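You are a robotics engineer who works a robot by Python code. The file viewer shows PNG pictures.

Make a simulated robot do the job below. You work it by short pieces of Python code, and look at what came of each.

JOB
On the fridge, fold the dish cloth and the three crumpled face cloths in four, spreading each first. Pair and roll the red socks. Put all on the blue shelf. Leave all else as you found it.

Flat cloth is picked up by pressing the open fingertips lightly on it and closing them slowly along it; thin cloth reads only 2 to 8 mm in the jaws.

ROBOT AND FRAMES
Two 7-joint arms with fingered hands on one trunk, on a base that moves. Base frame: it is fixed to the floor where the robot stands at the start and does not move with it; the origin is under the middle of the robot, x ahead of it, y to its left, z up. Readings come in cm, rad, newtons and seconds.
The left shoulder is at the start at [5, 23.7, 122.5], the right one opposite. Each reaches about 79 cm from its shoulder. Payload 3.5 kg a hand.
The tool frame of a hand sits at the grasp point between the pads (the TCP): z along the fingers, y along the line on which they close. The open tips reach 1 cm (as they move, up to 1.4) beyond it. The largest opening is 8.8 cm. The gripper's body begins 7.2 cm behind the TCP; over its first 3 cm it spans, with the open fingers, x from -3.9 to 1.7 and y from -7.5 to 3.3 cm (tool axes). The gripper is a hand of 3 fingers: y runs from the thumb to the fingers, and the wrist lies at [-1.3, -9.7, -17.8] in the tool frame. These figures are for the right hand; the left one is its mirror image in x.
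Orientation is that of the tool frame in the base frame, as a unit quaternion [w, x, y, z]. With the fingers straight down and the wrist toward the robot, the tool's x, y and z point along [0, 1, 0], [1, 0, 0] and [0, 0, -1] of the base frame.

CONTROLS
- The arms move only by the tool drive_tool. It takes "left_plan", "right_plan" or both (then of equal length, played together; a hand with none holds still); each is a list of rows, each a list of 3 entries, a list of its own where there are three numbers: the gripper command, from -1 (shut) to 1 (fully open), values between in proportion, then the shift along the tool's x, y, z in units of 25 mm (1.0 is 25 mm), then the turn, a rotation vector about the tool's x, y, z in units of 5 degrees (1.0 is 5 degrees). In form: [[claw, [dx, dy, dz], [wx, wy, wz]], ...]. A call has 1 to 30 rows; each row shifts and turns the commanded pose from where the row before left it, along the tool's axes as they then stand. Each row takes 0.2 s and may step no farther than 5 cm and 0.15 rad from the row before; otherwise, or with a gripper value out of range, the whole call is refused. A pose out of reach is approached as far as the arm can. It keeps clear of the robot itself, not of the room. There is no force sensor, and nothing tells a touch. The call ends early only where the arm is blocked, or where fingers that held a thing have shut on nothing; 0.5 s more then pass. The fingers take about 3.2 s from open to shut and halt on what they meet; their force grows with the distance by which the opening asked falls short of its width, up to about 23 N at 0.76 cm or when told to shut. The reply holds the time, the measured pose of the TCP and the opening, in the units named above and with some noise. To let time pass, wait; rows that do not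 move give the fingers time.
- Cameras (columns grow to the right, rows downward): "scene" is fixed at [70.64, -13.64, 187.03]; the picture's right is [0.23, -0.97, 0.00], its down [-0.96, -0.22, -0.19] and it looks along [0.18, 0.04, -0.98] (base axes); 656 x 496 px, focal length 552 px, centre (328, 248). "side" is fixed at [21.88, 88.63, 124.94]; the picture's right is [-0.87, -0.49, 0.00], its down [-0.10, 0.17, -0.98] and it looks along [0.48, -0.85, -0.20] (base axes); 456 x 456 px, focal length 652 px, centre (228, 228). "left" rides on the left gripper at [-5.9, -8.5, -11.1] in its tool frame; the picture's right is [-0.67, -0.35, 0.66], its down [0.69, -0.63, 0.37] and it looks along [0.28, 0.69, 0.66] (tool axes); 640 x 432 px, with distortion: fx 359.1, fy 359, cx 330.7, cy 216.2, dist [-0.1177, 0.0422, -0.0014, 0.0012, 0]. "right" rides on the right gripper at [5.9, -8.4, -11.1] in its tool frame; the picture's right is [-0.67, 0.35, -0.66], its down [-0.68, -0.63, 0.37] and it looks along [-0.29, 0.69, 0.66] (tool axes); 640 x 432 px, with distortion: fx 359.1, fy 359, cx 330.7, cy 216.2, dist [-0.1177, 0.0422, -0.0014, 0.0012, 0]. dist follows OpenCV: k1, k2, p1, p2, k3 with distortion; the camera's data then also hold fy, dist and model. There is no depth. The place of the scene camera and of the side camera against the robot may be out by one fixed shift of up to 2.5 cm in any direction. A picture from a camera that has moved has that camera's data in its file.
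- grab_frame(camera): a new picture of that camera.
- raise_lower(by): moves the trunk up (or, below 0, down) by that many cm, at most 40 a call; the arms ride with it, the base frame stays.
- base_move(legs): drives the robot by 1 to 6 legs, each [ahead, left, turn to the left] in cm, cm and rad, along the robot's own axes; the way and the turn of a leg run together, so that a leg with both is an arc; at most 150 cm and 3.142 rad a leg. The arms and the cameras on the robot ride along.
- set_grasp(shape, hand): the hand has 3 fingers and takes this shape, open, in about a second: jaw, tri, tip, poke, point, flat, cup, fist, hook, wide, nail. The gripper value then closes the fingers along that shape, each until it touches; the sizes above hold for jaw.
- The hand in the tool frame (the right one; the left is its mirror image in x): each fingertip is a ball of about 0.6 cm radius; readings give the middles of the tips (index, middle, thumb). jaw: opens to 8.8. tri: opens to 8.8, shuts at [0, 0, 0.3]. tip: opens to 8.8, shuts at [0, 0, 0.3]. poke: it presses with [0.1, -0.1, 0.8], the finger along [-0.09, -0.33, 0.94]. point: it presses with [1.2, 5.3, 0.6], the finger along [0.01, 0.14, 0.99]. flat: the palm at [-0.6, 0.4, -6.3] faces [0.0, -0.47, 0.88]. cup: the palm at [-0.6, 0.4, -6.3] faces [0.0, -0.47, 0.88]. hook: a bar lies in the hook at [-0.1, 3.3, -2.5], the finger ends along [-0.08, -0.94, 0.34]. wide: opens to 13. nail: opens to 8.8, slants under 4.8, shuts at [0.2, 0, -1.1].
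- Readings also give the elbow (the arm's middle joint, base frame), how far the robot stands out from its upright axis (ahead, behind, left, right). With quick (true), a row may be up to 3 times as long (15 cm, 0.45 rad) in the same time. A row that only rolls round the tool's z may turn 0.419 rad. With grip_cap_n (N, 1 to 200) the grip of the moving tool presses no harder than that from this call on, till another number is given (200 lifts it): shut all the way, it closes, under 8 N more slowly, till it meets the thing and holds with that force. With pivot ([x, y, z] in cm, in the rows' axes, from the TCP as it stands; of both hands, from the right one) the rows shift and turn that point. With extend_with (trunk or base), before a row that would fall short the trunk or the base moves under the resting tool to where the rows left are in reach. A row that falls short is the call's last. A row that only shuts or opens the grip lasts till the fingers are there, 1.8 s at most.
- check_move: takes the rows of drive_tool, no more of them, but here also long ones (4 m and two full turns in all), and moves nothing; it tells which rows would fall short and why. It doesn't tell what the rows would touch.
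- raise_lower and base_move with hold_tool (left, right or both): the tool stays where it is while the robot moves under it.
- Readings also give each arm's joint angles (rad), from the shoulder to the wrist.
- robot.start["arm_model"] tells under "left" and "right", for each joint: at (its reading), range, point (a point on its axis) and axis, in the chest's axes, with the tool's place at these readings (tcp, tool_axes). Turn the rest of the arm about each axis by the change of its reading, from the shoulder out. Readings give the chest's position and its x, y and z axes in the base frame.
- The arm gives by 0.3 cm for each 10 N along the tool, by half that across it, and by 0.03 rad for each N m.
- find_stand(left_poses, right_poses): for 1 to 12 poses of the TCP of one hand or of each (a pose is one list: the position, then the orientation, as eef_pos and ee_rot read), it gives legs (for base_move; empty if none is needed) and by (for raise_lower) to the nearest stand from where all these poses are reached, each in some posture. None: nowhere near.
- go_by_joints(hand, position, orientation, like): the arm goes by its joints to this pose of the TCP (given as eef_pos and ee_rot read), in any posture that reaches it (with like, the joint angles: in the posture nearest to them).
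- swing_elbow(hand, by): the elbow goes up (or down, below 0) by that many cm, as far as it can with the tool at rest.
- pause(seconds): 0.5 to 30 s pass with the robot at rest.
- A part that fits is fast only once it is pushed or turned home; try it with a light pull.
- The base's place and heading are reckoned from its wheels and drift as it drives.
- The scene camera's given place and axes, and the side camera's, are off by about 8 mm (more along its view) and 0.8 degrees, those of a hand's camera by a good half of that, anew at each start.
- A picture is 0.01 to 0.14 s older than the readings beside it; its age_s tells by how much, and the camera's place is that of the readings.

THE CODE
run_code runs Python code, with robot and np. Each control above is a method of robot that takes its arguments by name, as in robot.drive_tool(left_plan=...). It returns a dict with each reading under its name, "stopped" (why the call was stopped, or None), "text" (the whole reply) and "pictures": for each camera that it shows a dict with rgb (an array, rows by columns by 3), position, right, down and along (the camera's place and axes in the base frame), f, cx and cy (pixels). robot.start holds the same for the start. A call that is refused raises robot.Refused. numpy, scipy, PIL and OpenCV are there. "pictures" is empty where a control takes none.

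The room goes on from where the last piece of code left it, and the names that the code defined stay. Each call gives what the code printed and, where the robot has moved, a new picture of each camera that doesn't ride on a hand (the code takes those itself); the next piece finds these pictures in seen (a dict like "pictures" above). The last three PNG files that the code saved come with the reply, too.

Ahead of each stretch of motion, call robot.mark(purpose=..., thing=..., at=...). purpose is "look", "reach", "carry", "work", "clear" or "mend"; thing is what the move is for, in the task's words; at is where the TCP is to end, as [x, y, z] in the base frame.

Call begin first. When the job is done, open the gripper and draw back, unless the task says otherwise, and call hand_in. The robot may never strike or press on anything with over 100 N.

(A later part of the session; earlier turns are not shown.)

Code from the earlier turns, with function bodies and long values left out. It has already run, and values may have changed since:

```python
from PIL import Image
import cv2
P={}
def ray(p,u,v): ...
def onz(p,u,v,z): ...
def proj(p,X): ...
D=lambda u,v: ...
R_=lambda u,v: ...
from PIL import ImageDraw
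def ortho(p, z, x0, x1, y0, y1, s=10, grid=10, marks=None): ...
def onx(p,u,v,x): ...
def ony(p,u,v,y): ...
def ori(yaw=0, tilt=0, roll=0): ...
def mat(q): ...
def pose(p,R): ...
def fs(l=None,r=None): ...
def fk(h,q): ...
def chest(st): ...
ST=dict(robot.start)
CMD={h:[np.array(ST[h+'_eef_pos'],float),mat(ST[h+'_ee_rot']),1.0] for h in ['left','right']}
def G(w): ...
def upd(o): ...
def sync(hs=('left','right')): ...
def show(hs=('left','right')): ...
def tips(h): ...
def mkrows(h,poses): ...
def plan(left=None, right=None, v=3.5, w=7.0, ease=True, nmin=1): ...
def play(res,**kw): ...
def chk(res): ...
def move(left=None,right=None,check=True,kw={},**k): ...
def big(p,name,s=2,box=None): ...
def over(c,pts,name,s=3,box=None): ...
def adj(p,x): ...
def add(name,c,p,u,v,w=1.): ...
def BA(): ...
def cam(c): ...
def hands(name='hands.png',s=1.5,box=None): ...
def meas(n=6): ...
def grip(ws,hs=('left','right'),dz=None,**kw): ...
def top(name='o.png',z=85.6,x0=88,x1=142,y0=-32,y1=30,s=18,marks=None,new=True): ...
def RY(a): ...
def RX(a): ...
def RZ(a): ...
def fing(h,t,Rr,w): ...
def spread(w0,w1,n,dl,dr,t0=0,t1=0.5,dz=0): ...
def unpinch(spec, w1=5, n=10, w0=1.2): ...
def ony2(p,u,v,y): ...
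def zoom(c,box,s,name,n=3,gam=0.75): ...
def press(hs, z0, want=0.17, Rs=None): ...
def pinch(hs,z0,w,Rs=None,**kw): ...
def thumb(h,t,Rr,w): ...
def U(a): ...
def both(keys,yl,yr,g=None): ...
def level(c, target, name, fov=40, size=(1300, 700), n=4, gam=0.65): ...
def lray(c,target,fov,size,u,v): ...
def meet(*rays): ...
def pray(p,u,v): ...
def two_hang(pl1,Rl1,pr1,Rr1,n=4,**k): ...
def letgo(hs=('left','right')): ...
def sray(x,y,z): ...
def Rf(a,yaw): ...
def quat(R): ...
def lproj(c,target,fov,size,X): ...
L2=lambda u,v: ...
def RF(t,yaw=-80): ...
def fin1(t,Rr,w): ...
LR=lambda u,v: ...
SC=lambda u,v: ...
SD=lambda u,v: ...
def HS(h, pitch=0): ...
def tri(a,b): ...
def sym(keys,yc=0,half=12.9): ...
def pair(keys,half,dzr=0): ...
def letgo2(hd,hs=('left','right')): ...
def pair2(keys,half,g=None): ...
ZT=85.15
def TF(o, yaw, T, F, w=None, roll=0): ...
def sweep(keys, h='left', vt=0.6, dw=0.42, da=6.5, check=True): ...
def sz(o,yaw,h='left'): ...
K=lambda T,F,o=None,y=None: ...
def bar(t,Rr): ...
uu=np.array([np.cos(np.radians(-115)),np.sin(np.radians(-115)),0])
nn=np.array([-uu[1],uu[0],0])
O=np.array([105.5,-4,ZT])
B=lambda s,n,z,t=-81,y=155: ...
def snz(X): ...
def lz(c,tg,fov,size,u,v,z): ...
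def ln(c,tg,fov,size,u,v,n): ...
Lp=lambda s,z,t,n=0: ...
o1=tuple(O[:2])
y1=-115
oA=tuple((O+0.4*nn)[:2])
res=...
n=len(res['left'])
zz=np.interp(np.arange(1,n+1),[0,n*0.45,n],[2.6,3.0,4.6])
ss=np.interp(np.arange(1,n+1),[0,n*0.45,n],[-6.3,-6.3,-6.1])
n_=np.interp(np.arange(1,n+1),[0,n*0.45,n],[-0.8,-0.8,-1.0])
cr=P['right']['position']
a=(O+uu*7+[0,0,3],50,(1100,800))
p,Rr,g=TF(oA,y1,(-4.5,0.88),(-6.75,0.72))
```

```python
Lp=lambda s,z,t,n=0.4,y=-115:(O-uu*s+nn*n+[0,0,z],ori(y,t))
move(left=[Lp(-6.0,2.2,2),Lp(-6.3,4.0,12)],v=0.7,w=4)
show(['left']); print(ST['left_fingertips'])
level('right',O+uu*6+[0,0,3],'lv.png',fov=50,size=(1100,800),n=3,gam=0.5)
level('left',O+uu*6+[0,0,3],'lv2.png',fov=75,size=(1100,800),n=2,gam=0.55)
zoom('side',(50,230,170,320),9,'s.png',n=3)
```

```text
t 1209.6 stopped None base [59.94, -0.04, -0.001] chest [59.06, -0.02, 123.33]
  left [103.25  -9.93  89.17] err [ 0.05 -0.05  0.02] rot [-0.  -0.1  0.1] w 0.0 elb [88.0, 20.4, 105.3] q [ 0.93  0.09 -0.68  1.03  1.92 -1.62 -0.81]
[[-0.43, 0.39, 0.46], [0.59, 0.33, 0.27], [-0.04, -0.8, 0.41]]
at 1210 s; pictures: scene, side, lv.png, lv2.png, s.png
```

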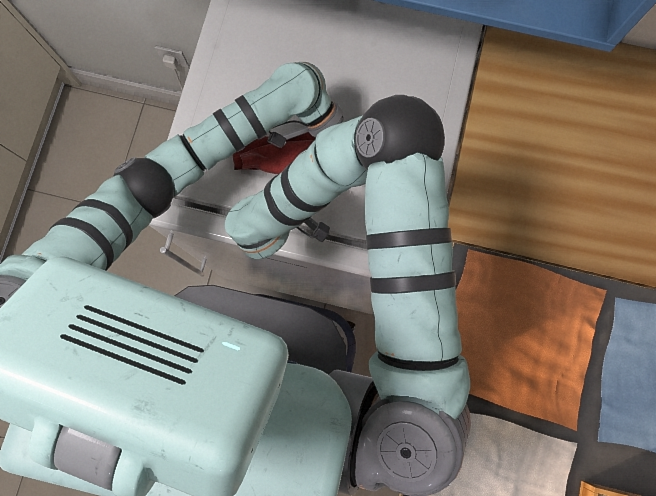

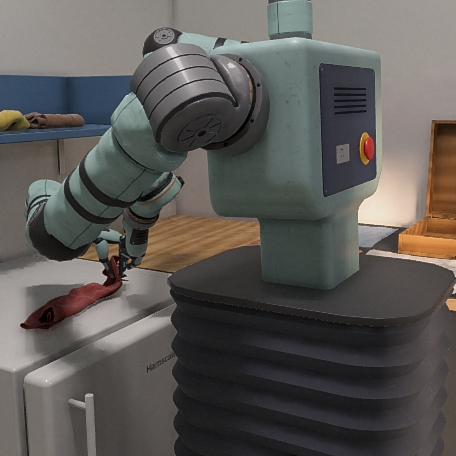

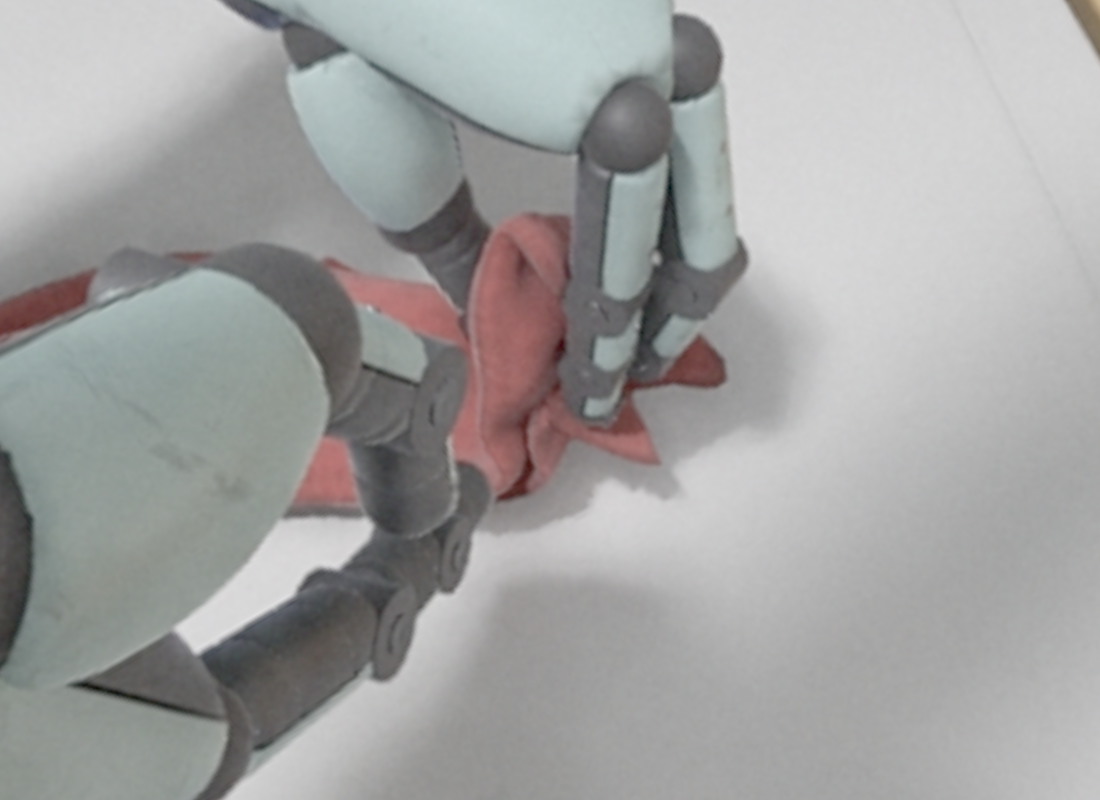

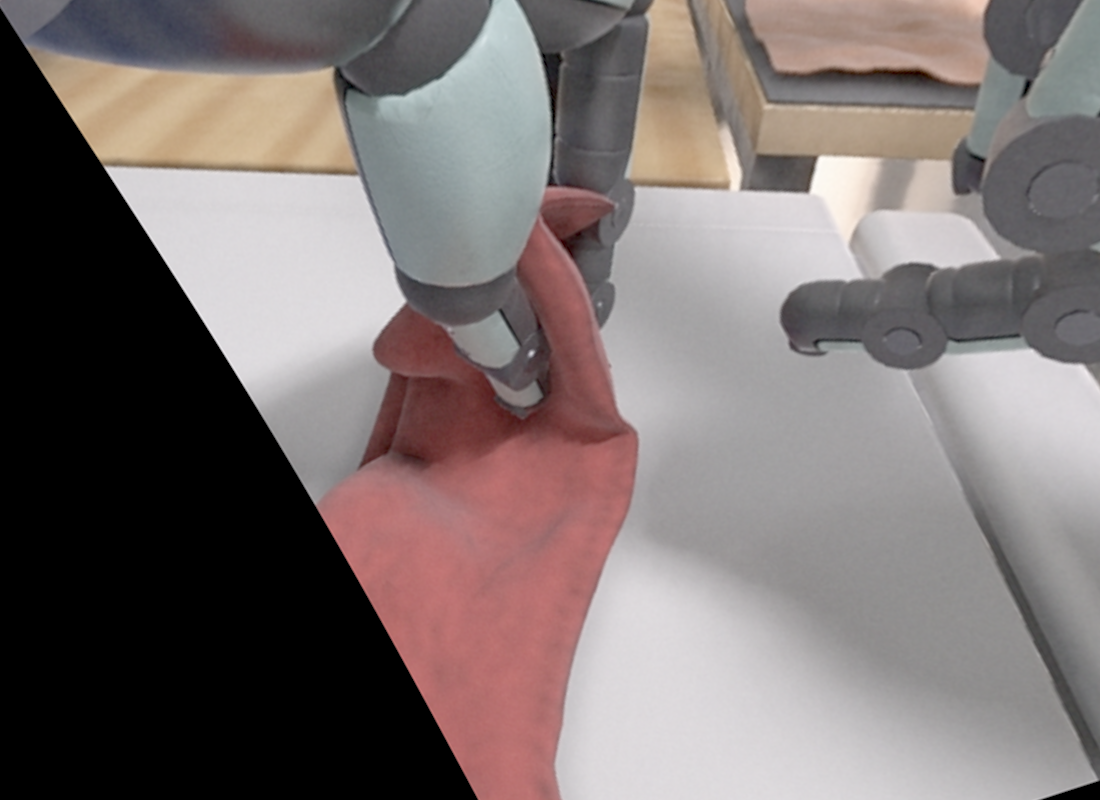

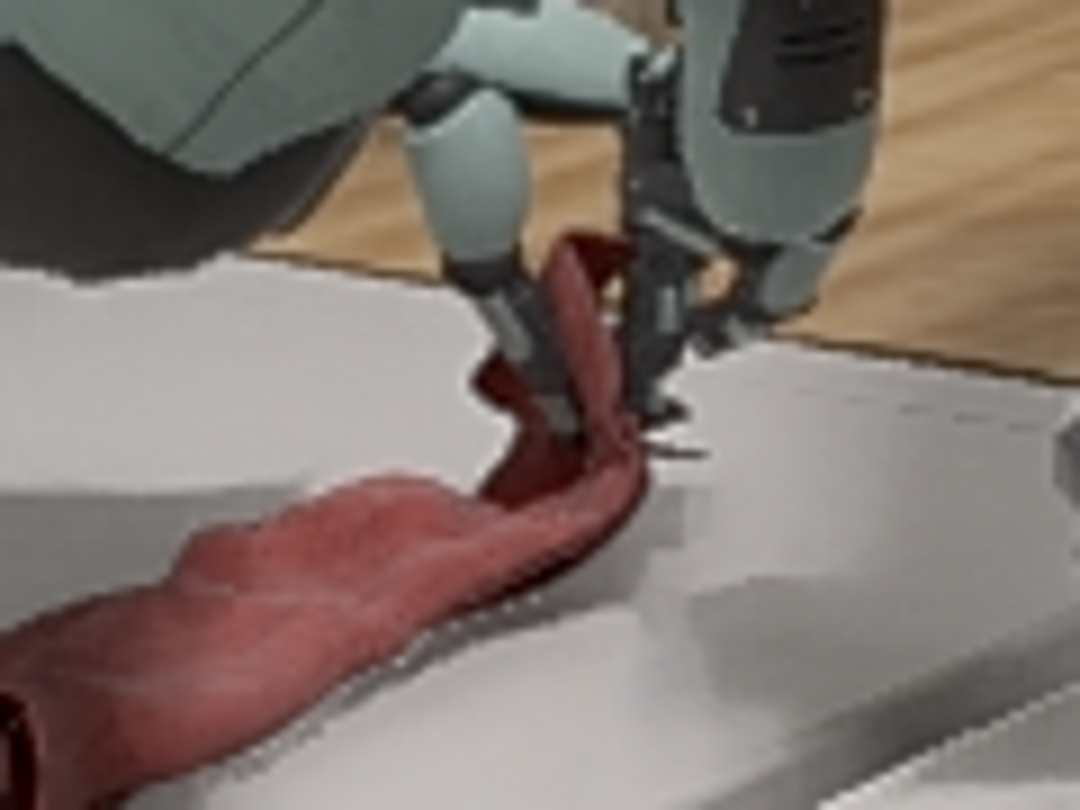

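```python
def frame(o,yaw):
    global O,uu,nn,YW,o1,y1
    O=np.array([o[0],o[1],ZT]); YW=yaw; y1=yaw; o1=tuple(o)
    uu=np.array([np.cos(np.radians(yaw)),np.sin(np.radians(yaw)),0]); nn=np.array([-uu[1],uu[0],0])
frame((102.6,-10),-106)
Lp=lambda s,z,t,n=0.4,dy=0:(O-uu*s+nn*n+[0,0,z],ori(YW+dy,t))
B=lambda s,n,z,t=-81:bar(O-uu*s+nn*n+[0,0,z],ori(YW+270,t))
robot.mark(purpose='work',thing='red socks',at=[103.3,-8.9,87.9])
L=[Lp(-2.5,3.8,12,dy=-3),Lp(-5,3.8,14),Lp(-3,4.6,28),Lp(-0.6,4.1,40),Lp(1.1,2.8,45)]
Rk=[B(-2,-6,6.5),B(-3,-6,6),B(-3,-6,5.5),B(-2.5,-6,5),B(-2,-5.5,4.6)]
move(left=L,right=Rk,v=0.9,w=5)
show(); print([snz(t) for t in tips('left')],snz(tips('right')[0]))
level('right',O+[0,0,2],'lv.png',fov=55,size=(1100,800),n=3,gam=0.5)
level('left',O+[0,0,2.5],'lv2.png',fov=70,size=(1100,800),n=2,gam=0.55)
zoom('side',(50,230,170,320),9,'s.png',n=3)
```

```text
t 1213.3 stopped None base [59.94, -0.04, -0.001] chest [59.04, -0.04, 123.33]
  left [103.27  -9.11  87.99] err [-0.02 -0.06  0.04] rot [-0.1 -0.2  0.3] w 0.0 elb [84.2, 20.7, 101.21] q [ 0.74  0.03 -0.38  0.82  2.26 -1.64 -1.22]
  right [97.87 -9.38 95.12] err [-0.11  0.12  0.01] rot [-0.   0.2  0. ] w 0.0 elb [93.4, -15.8, 131.4] q [ 1.94  0.21 -2.21  2.19 -2.77  1.64  2.41]
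[array([ 0.44, -0.03,  2.79]), array([0.62, 0.99, 2.88]), array([1.26, 0.42, 2.11])] [-1.86 -5.51  4.8 ]
at 1215 s; pictures: scene, side, lv.png, lv2.png, s.png
```

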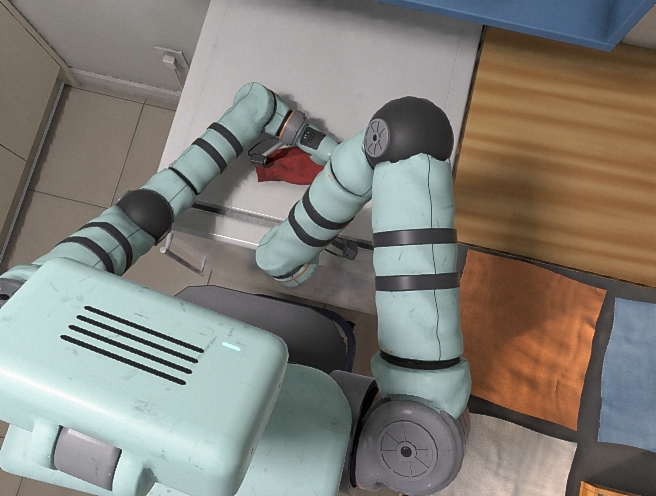

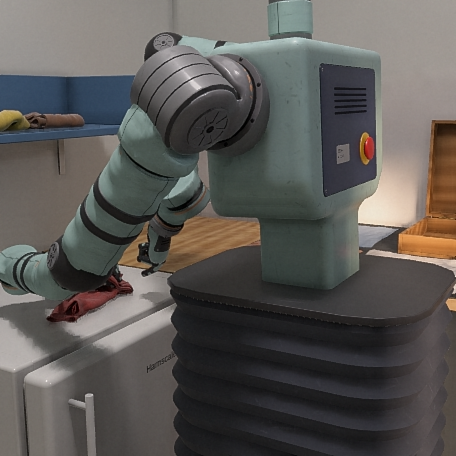

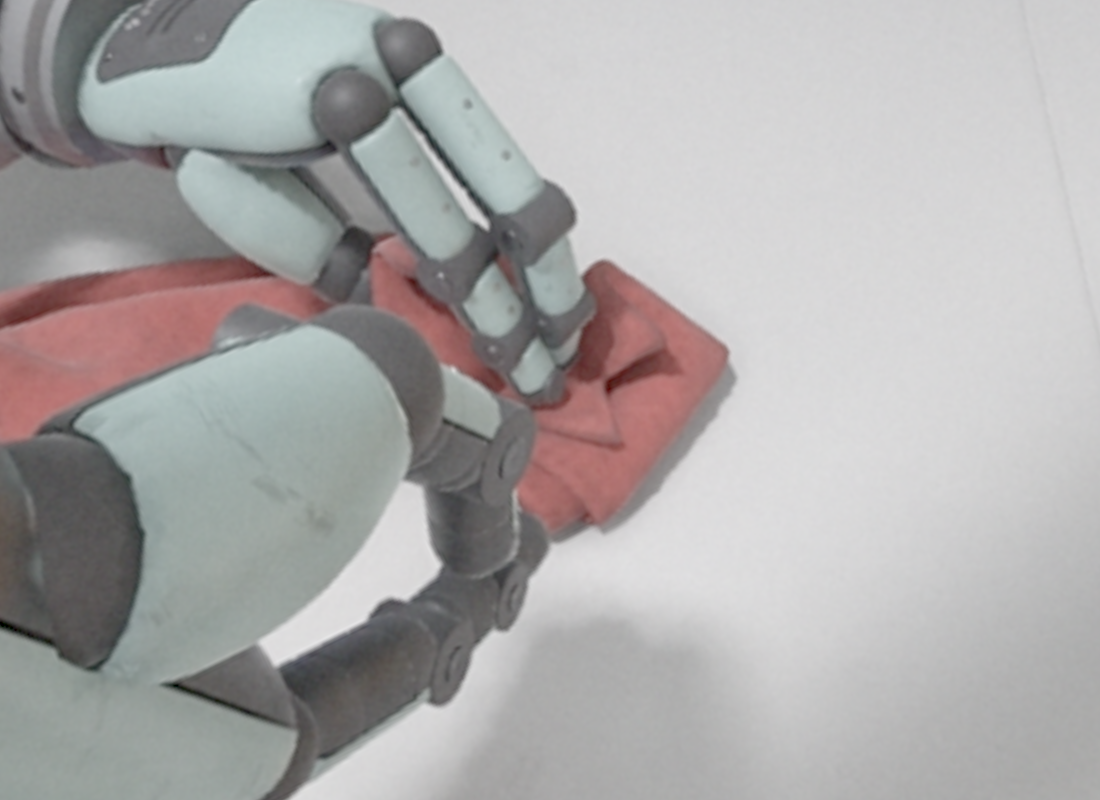

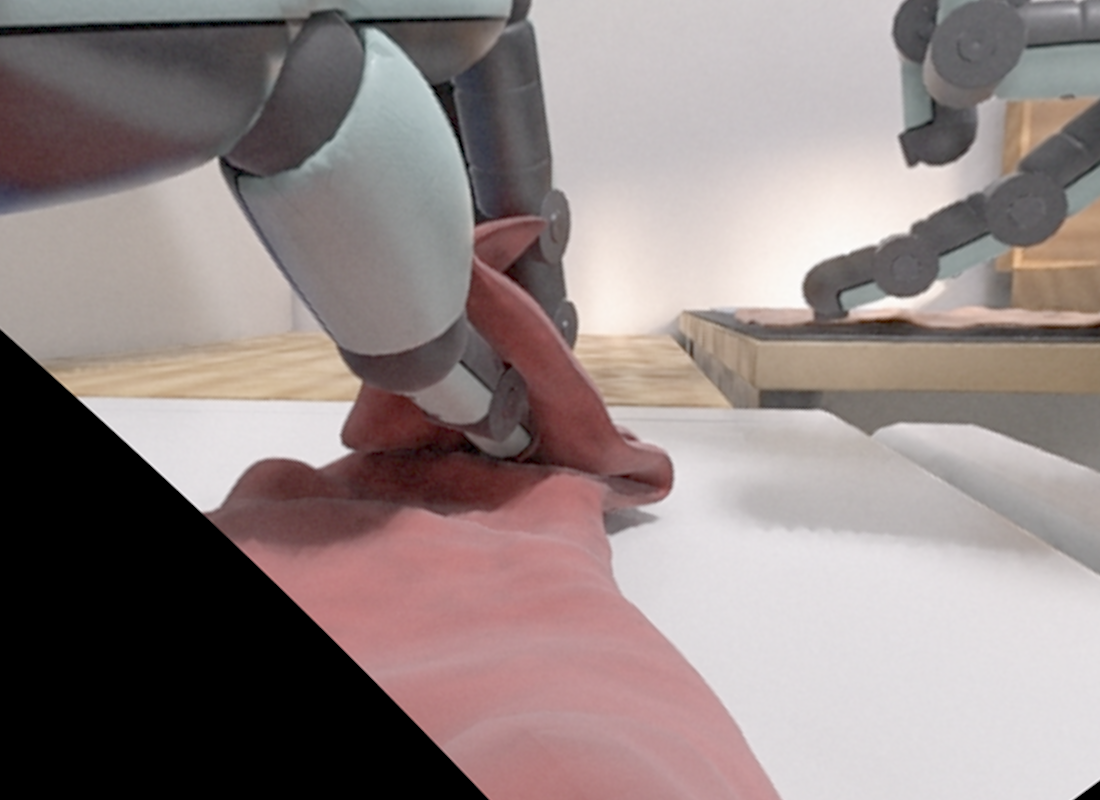

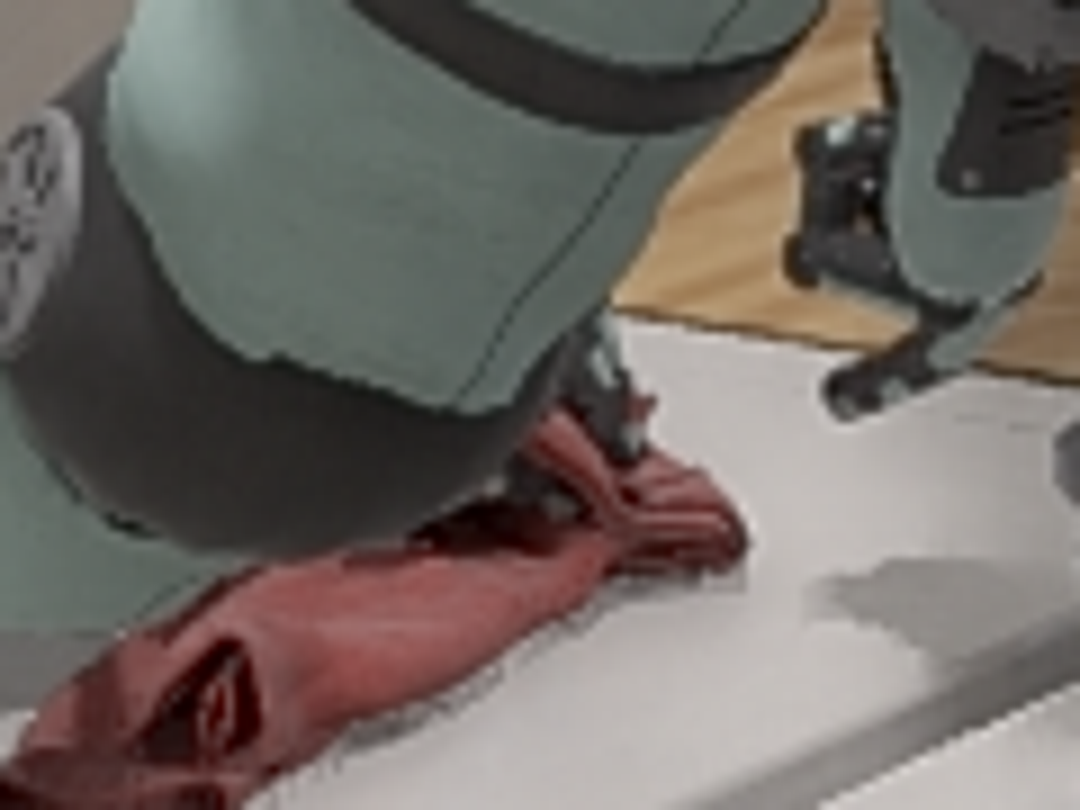

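```python
def sview(c,z,s0,s1,n0,n1,k=50,n=3,gam=0.55,marks=()):
    # top view in the roll's frame: right = toward the toe (-s), up = far side (+n)
    acc=np.mean([cam(c)['rgb'].astype(np.float32) for i in range(n)],0); p=P[c]
    S,N=np.meshgrid(np.arange(s1,s0,-1/k),np.arange(n1,n0,-1/k))
    W=O-S.reshape(-1,1)*uu+N.reshape(-1,1)*nn+[0,0,z]
    uv=proj(p,W); cc=W-p['position']; dep=cc@p['along']; uv[(dep<=0)|(np.hypot(cc@p['right'],cc@p['down'])>1.5*dep)]=-10
    uv=uv.reshape(S.shape+(2,)).astype(np.float32)
    im=cv2.remap(acc,uv[...,0],uv[...,1],cv2.INTER_CUBIC).clip(0,255)
    im=Image.fromarray((255*(im/255)**gam).astype(np.uint8)); d=ImageDraw.Draw(im,'RGBA')
    for s in range(int(np.ceil(s0/2)*2),int(s1)+1,2): d.line([((s1-s)*k,0),((s1-s)*k,im.size[1])],fill=(0,255,255,60)); d.text(((s1-s)*k+2,2),str(s),fill=(0,0,255))
    for m in range(int(np.ceil(n0/2)*2),int(n1)+1,2): d.line([(0,(n1-m)*k),(im.size[0],(n1-m)*k)],fill=(0,255,255,60)); d.text((2,(n1-m)*k),str(m),fill=(0,0,255))
    for m in marks: u,v=(s1-m[0])*k,(n1-m[1])*k; d.ellipse([u-4,v-4,u+4,v+4],outline=(255,0,255),width=2)
    return im
sview('right',1.8,-7,12,-7,7,marks=[snz(t) for t in tips('left')]).save('oh.png')
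```

```text
at 1217 s; pictures: oh.png
```

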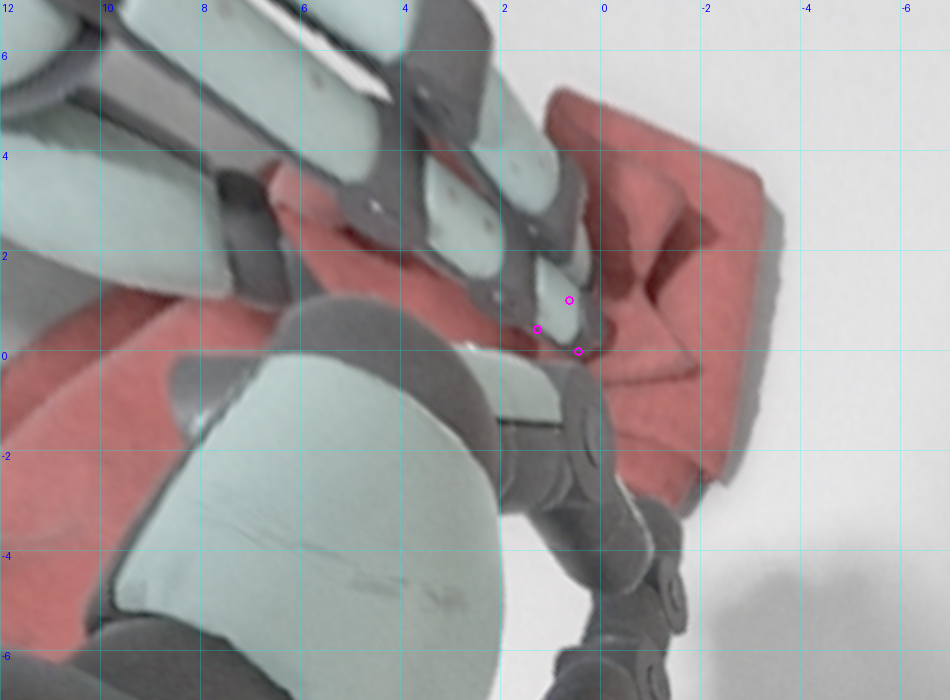

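```python
move(right=[B(-1.6,-2.2,3.4),B(-1.5,-1.3,2.2),B(-1.5,-1.2,1.05)],v=0.8)
print(np.array(ST['right_eef_pos'])-CMD['right'][0],snz(tips('right')[0]))
p,Rr,g=CMD['left']
rows=[(p,Rr,G(1.0)),(p,Rr,G(1.3)),(p,Rr,G(1.3))]
play({'left':rows})
move(left=[(*Lp(3,2.9,42)[:2],G(1.3)),(*Lp(6,3.2,32)[:2],G(1.3)),(*Lp(8.5,4.0,18)[:2],G(1.3))],v=0.7,w=5)
show(); print([snz(t) for t in tips('left')],snz(tips('right')[0]))
level('right',O-uu*2+[0,0,2],'lv.png',fov=65,size=(1100,800),n=3,gam=0.5)
level('left',O-uu*3+[0,0,2],'lv2.png',fov=60,size=(1100,800),n=2,gam=0.55)
zoom('side',(50,230,170,320),9,'s.png',n=3)
```

```text
[-0.14  0.13 -0.01] [-1.36 -1.24  1.23]
t 1223.8 stopped None base [59.94, -0.04, -0.001] chest [59.07, -0.01, 123.29]
  left [105.34  -1.95  89.2 ] err [ 0.01 -0.01  0.05] rot [-0.1  0.1  0.2] w 1.42 elb [85.9, 27.1, 102.9] q [ 0.78  0.27 -0.56  1.2   2.   -1.61 -0.81]
  right [102.1  -10.04  91.56] err [-0.15  0.16 -0.  ] rot [-0.   0.1 -0.1] w 8.06 elb [94.2, -17.4, 128.7] q [ 1.85  0.23 -2.28  2.02 -2.81  1.52  2.38]
[array([ 7.19, -0.09,  4.15]), array([7.27, 1.33, 4.14]), array([9.71, 0.43, 3.48])] [-1.37 -1.26  1.14]
at 1224 s; pictures: scene, side, lv.png, lv2.png, s.png
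```

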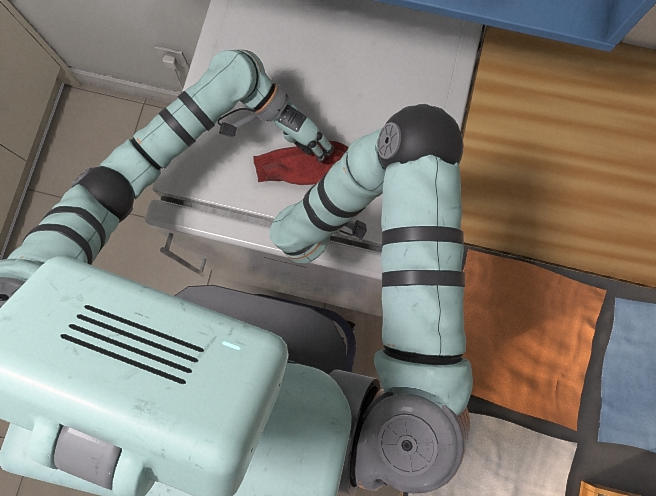

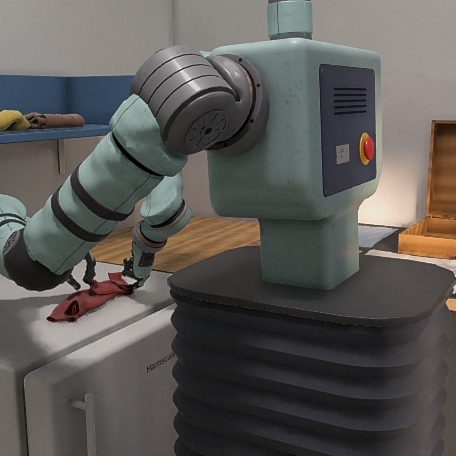

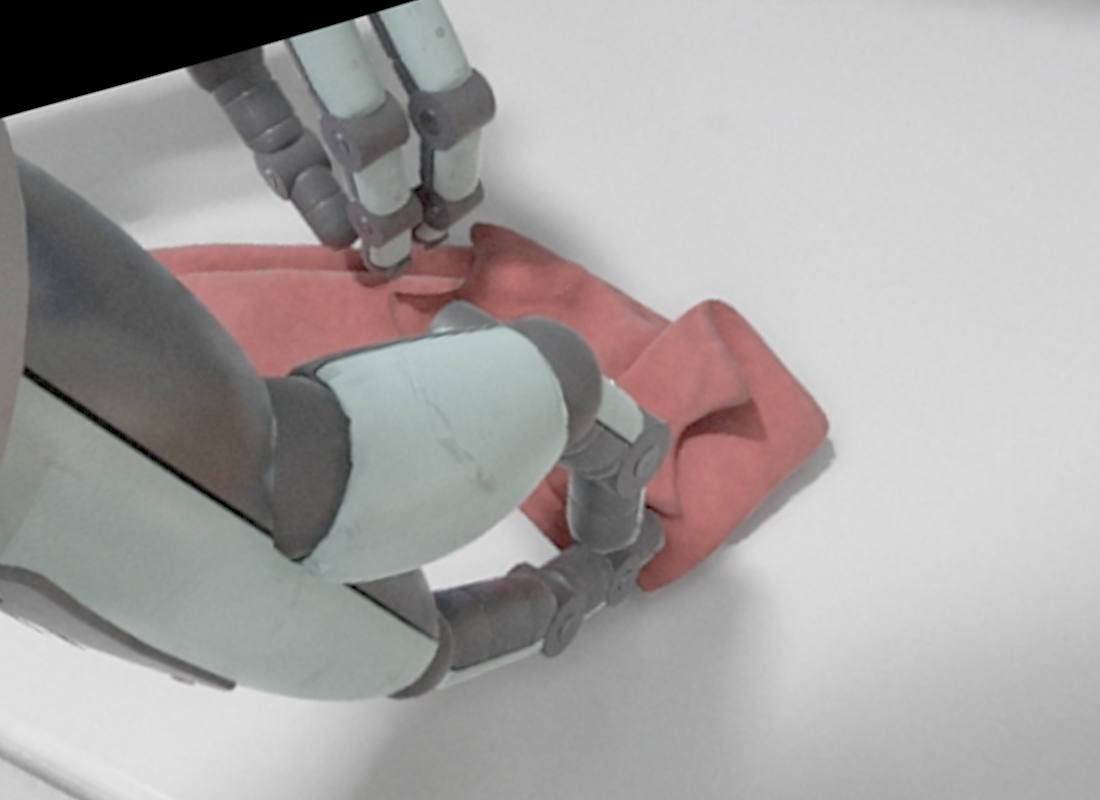

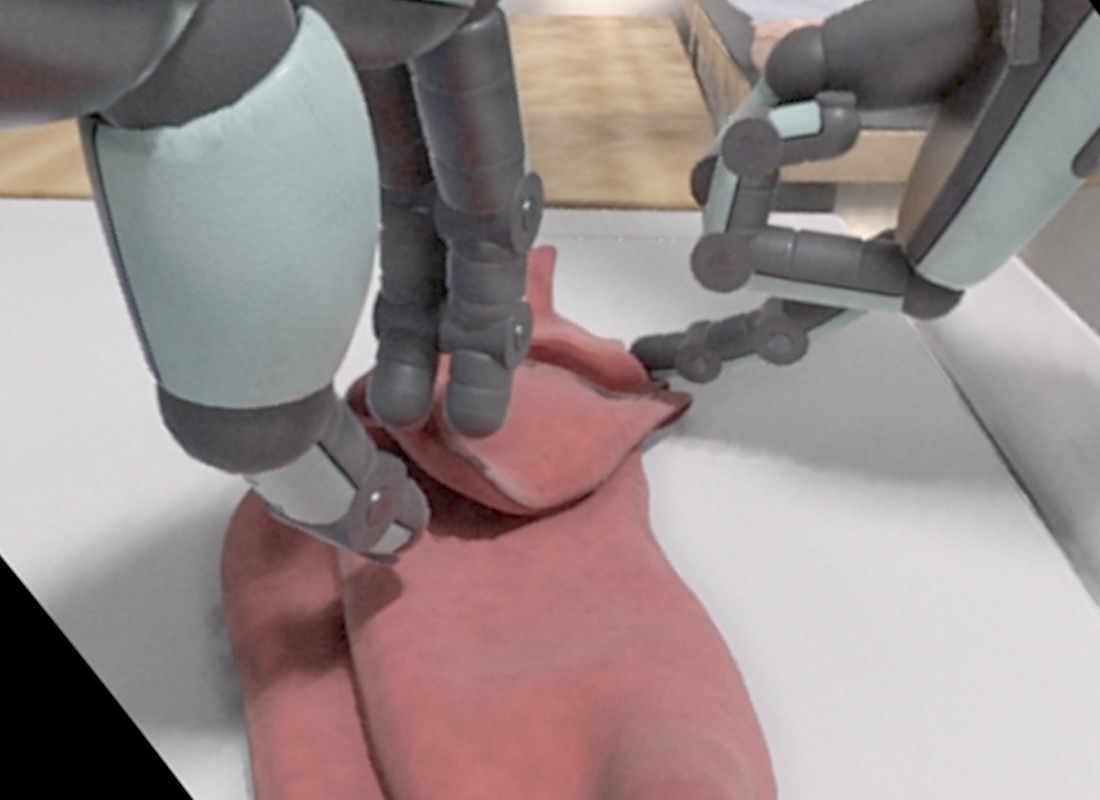

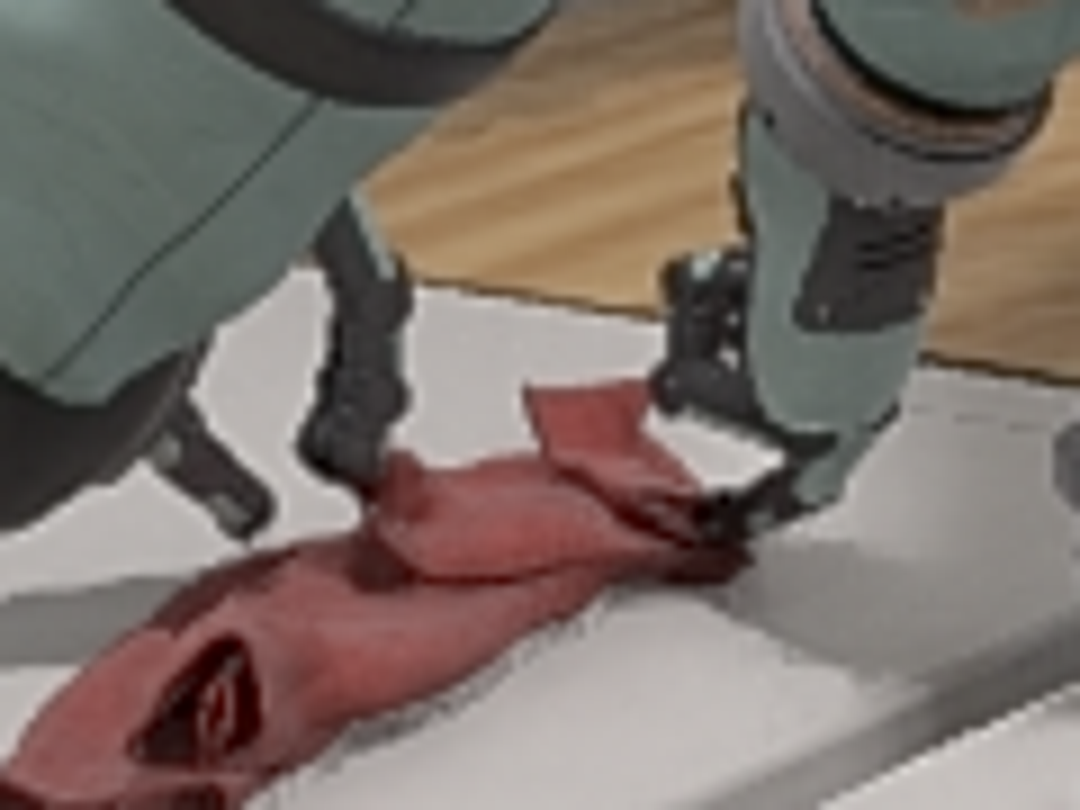

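```python
a=sview('right',2.2,-6,16,-7,8,k=42,marks=[snz(t) for t in tips('left')]); b=sview('left',2.2,-6,16,-7,8,k=42,marks=[snz(t) for t in tips('left')])
Image.fromarray(np.vstack([np.array(a),np.array(b)])).save('oh.png')
cr=P['right']['position']; cl=P['left']['position']; print(snz(cr),snz(cl))
ar=(O-uu*2+[0,0,2],65,(1100,800)); al=(O-uu*3+[0,0,2],60,(1100,800))
def tri(pr,pl):
    X,e=meet(lray(cr,*ar,*pr),lray(cl,*al,*pl)); return snz(X),e
print('near tip base',tri((395,293),(530,505)))
print('near tip',tri((465,283),(470,460)))
zoom('side',(80,255,150,315),15,'s.png',n=6,gam=0.6)
```

```text
[ -6.22 -10.27  16.88] [19.99 -5.74 12.15]
near tip base (array([ 6.88, -0.52,  2.39]), [0.51, 0.51])
near tip (array([5.83, 1.  , 2.33]), [0.42, 0.42])
at 1224 s; pictures: oh.png, s.png
```

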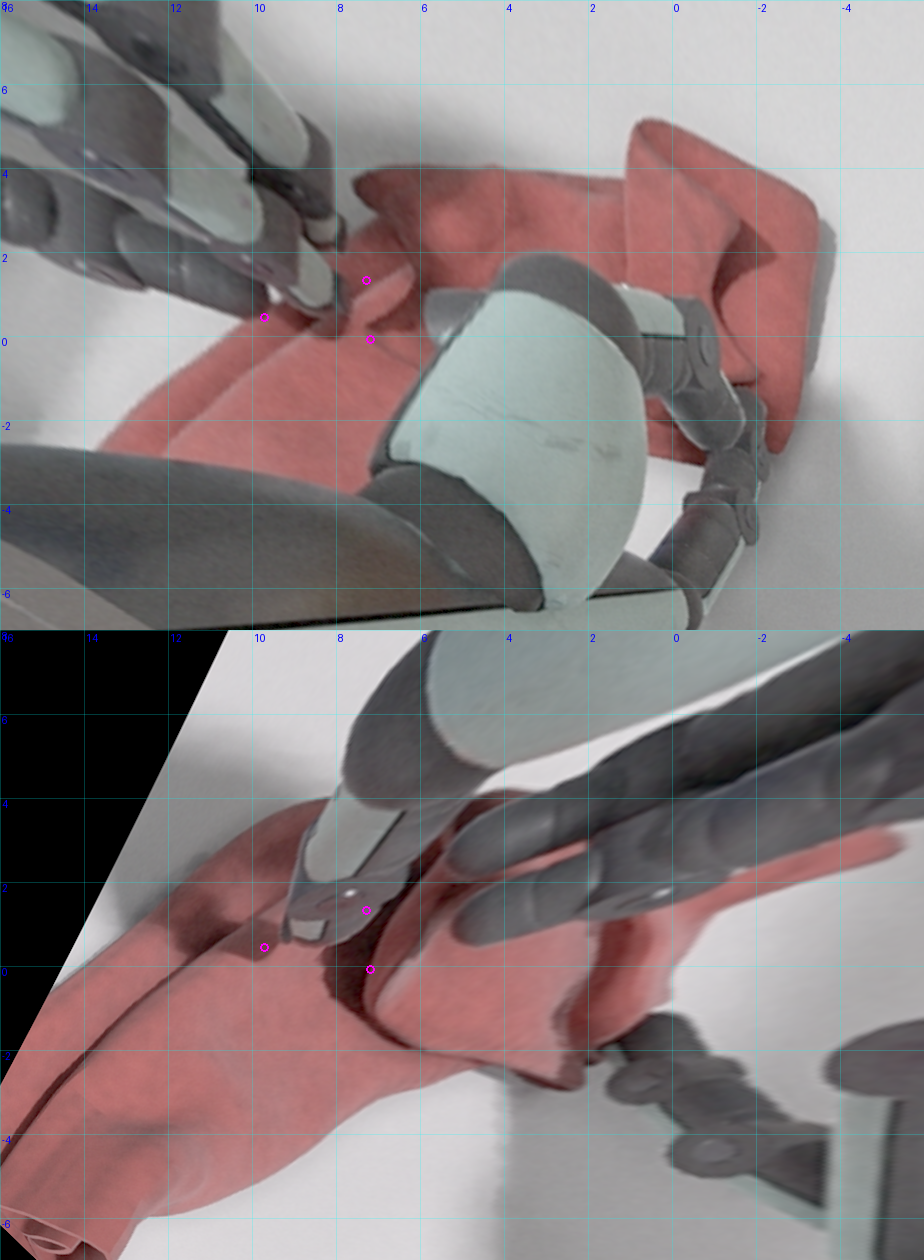

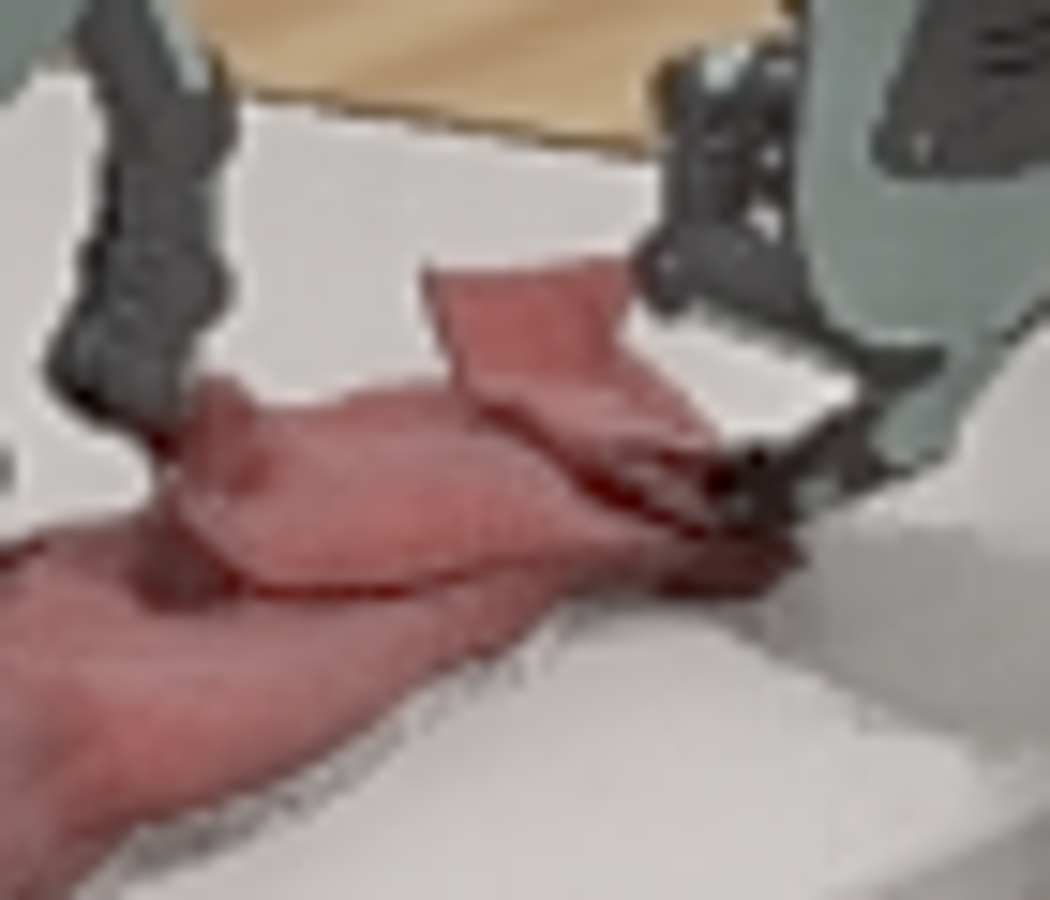

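```python
oA=tuple((O+0.75*nn)[:2])
ks=[K((9.7,3.5),(7.2,4.15),tuple((O+0.4*nn)[:2])),K((8.5,5.2),(3.5,5.6),oA),K((4.8,5.0),(-2.4,4.6),oA),K((4.2,3.9),(-3.3,2.35),oA),K((6.0,3.7),(-1.4,2.2),oA),K((8.2,3.6),(0.8,2.4),oA),K((10.0,3.2),(2.6,2.2),oA),K((10.4,2.9),(3.0,1.5),oA)]
r1=sweep(ks[:4],vt=1.0,dw=0.55); play(r1)
level('right',O+[0,0,2],'lv0.png',fov=55,size=(1100,800),n=2,gam=0.5)
print([snz(t) for t in tips('left')])
play(sweep(ks[3:],vt=0.6))
show(); print([snz(t) for t in tips('left')],snz(tips('right')[0]))
level('right',O-uu*2+[0,0,2],'lv.png',fov=60,size=(1100,800),n=2,gam=0.5)
level('left',O-uu*3+[0,0,2],'lv2.png',fov=65,size=(1100,800),n=2,gam=0.55)
```

```text
[array([-3.37,  0.11,  2.34]), array([-3.38,  1.73,  2.47]), array([4.12, 0.71, 3.82])]
t 1229.7 stopped None base [59.94, -0.04, -0.001] chest [59.08, -0.07, 123.29]
  left [105.15  -3.82  87.65] err [-0.01 -0.02  0.07] rot [-0.3 -0.   0.1] w 6.28 elb [89.0, 24.0, 106.3] q [ 0.96  0.22 -0.83  1.23  1.69 -1.64 -0.45]
  right [102.1  -10.08  91.56] err [-0.15  0.12 -0.  ] rot [ 0.   0.1 -0. ] w 8.06 elb [94.2, -17.4, 128.7] q [ 1.85  0.23 -2.28  2.02 -2.81  1.52  2.38]
[array([3.09, 0.18, 1.55]), array([2.94, 1.73, 1.65]), array([10.53,  0.71,  3.01])] [-1.37 -1.31  1.28]
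at 1230 s; pictures: scene, side, lv0.png, lv.png, lv2.png
```

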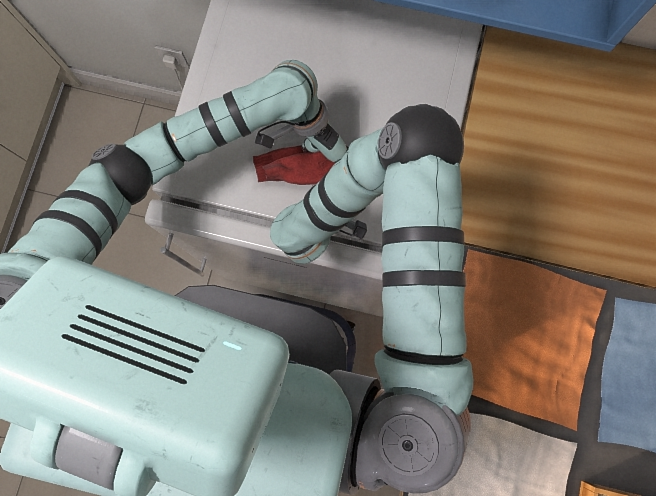

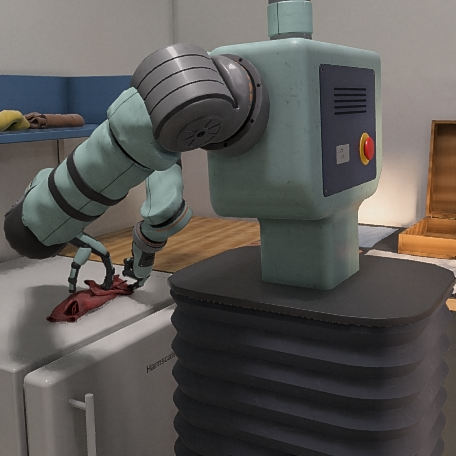

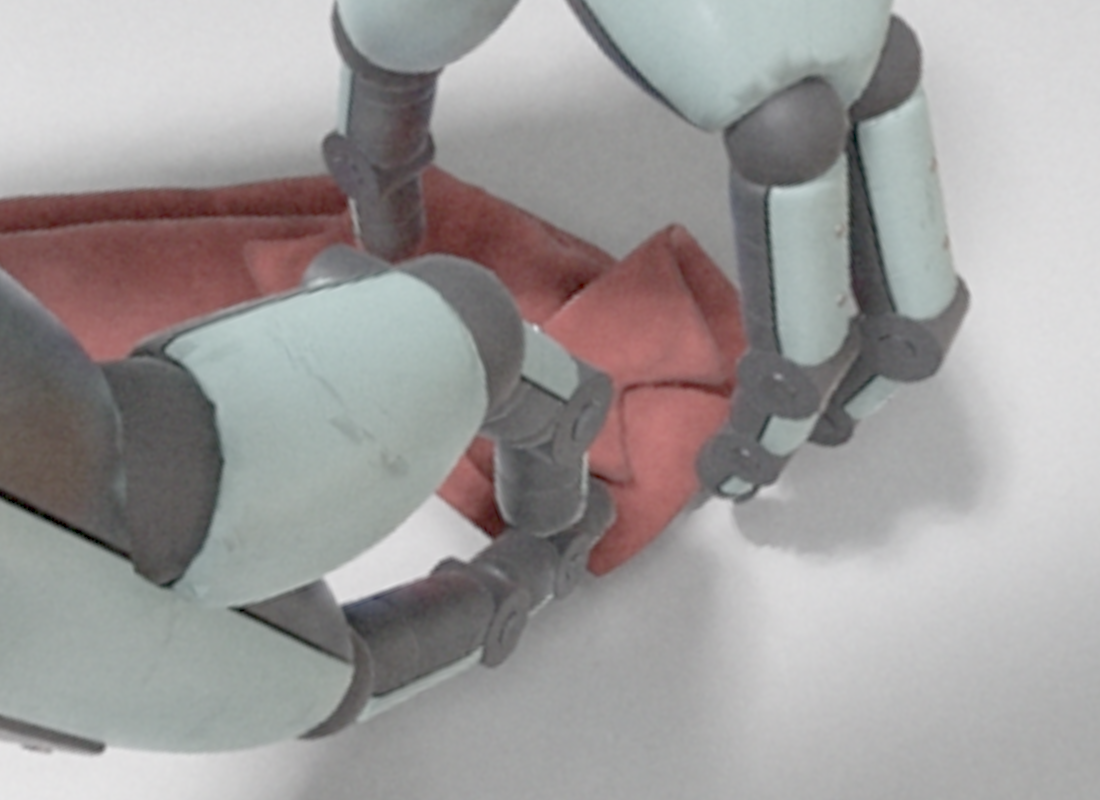

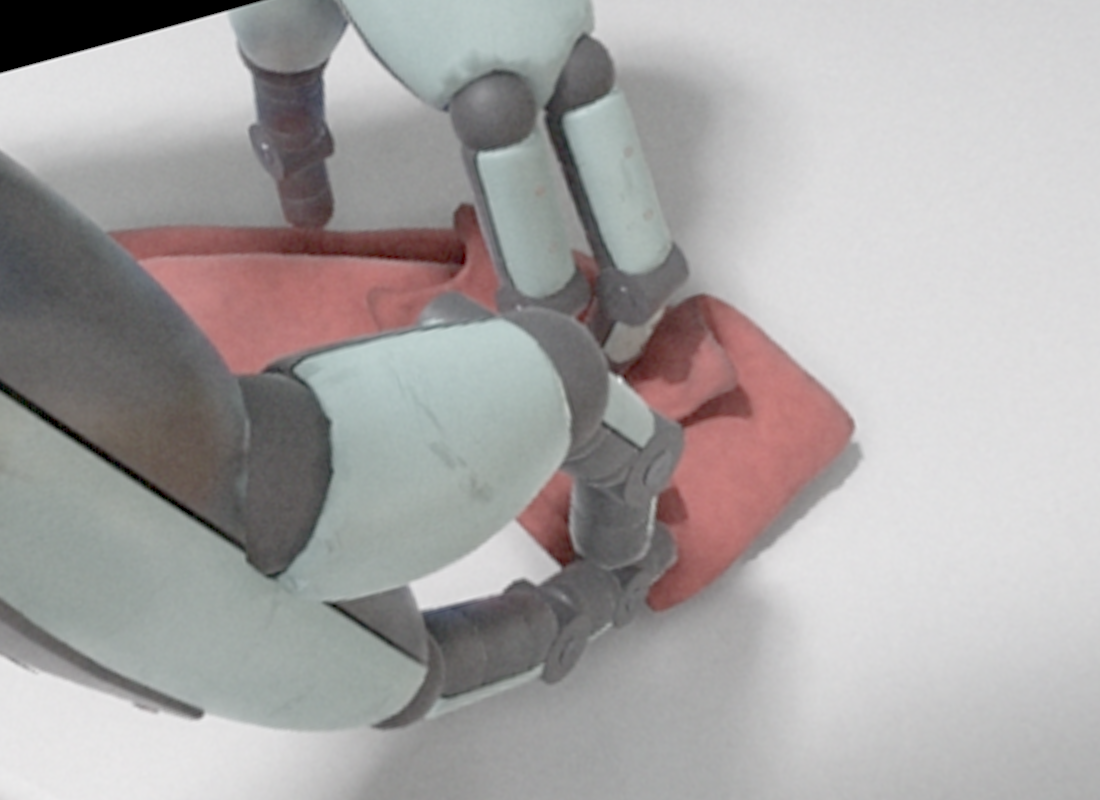

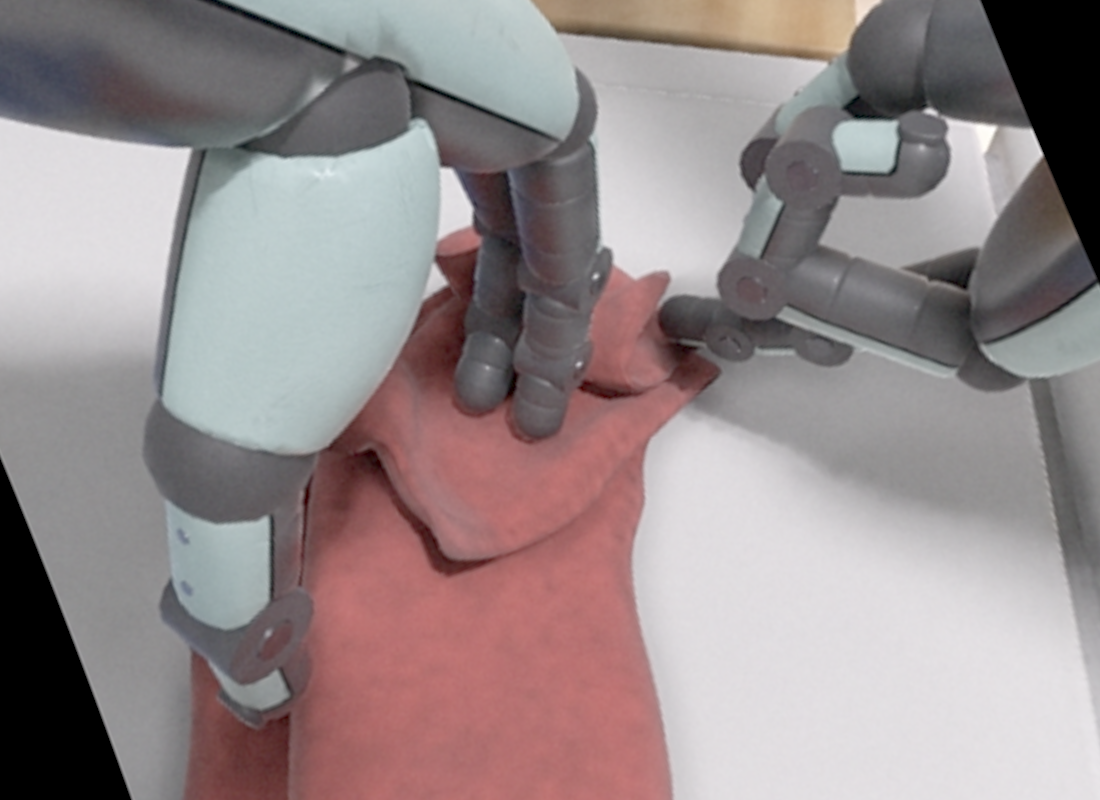

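```python
oA=tuple((O+0.8*nn)[:2])
ks=[K((10.4,2.9),(3.0,1.5),oA),K((9.6,4.6),(2.2,4.6),oA),K((5.5,4.9),(-1.9,4.6),oA),K((4.8,3.9),(-2.7,2.4),oA),K((4.8,3.4),(-2.6,1.5),oA),K((6.9,3.4),(-0.5,1.5),oA),K((8.2,3.5),(0.8,1.9),oA),K((9.3,3.3),(1.9,1.9),oA),K((9.4,2.9),(2.0,1.2),oA)]
play(sweep(ks[:5],vt=0.9,dw=0.55))
play(sweep(ks[4:6],vt=0.5))
level('right',O+[0,0,2],'lv0.png',fov=50,size=(1100,800),n=2,gam=0.5)
play(sweep(ks[5:],vt=0.5))
show(); print([snz(t) for t in tips('left')],snz(tips('right')[0]))
level('right',O-uu*2+[0,0,2],'lv.png',fov=60,size=(1100,800),n=2,gam=0.5)
level('left',O-uu*3+[0,0,2],'lv2.png',fov=65,size=(1100,800),n=2,gam=0.55)
```

```text
t 1235.7 stopped None base [59.94, -0.04, -0.001] chest [59.07, -0.07, 123.29]
  left [104.93  -4.78  87.45] err [0.   0.01 0.02] rot [-0.1  0.3  0.1] w 6.32 elb [89.4, 22.9, 106.8] q [ 0.99  0.2  -0.87  1.2   1.67 -1.63 -0.42]
  right [102.09 -10.08  91.56] err [-0.16  0.12 -0.  ] rot [-0.   0.1 -0.1] w 8.06 elb [94.2, -17.4, 128.7] q [ 1.85  0.23 -2.28  2.02 -2.81  1.52  2.38]
[array([2.06, 0.16, 1.13]), array([2.  , 1.78, 1.3 ]), array([9.53, 0.77, 2.96])] [-1.46 -1.29  1.29]
at 1236 s; pictures: scene, side, lv0.png, lv.png, lv2.png
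```

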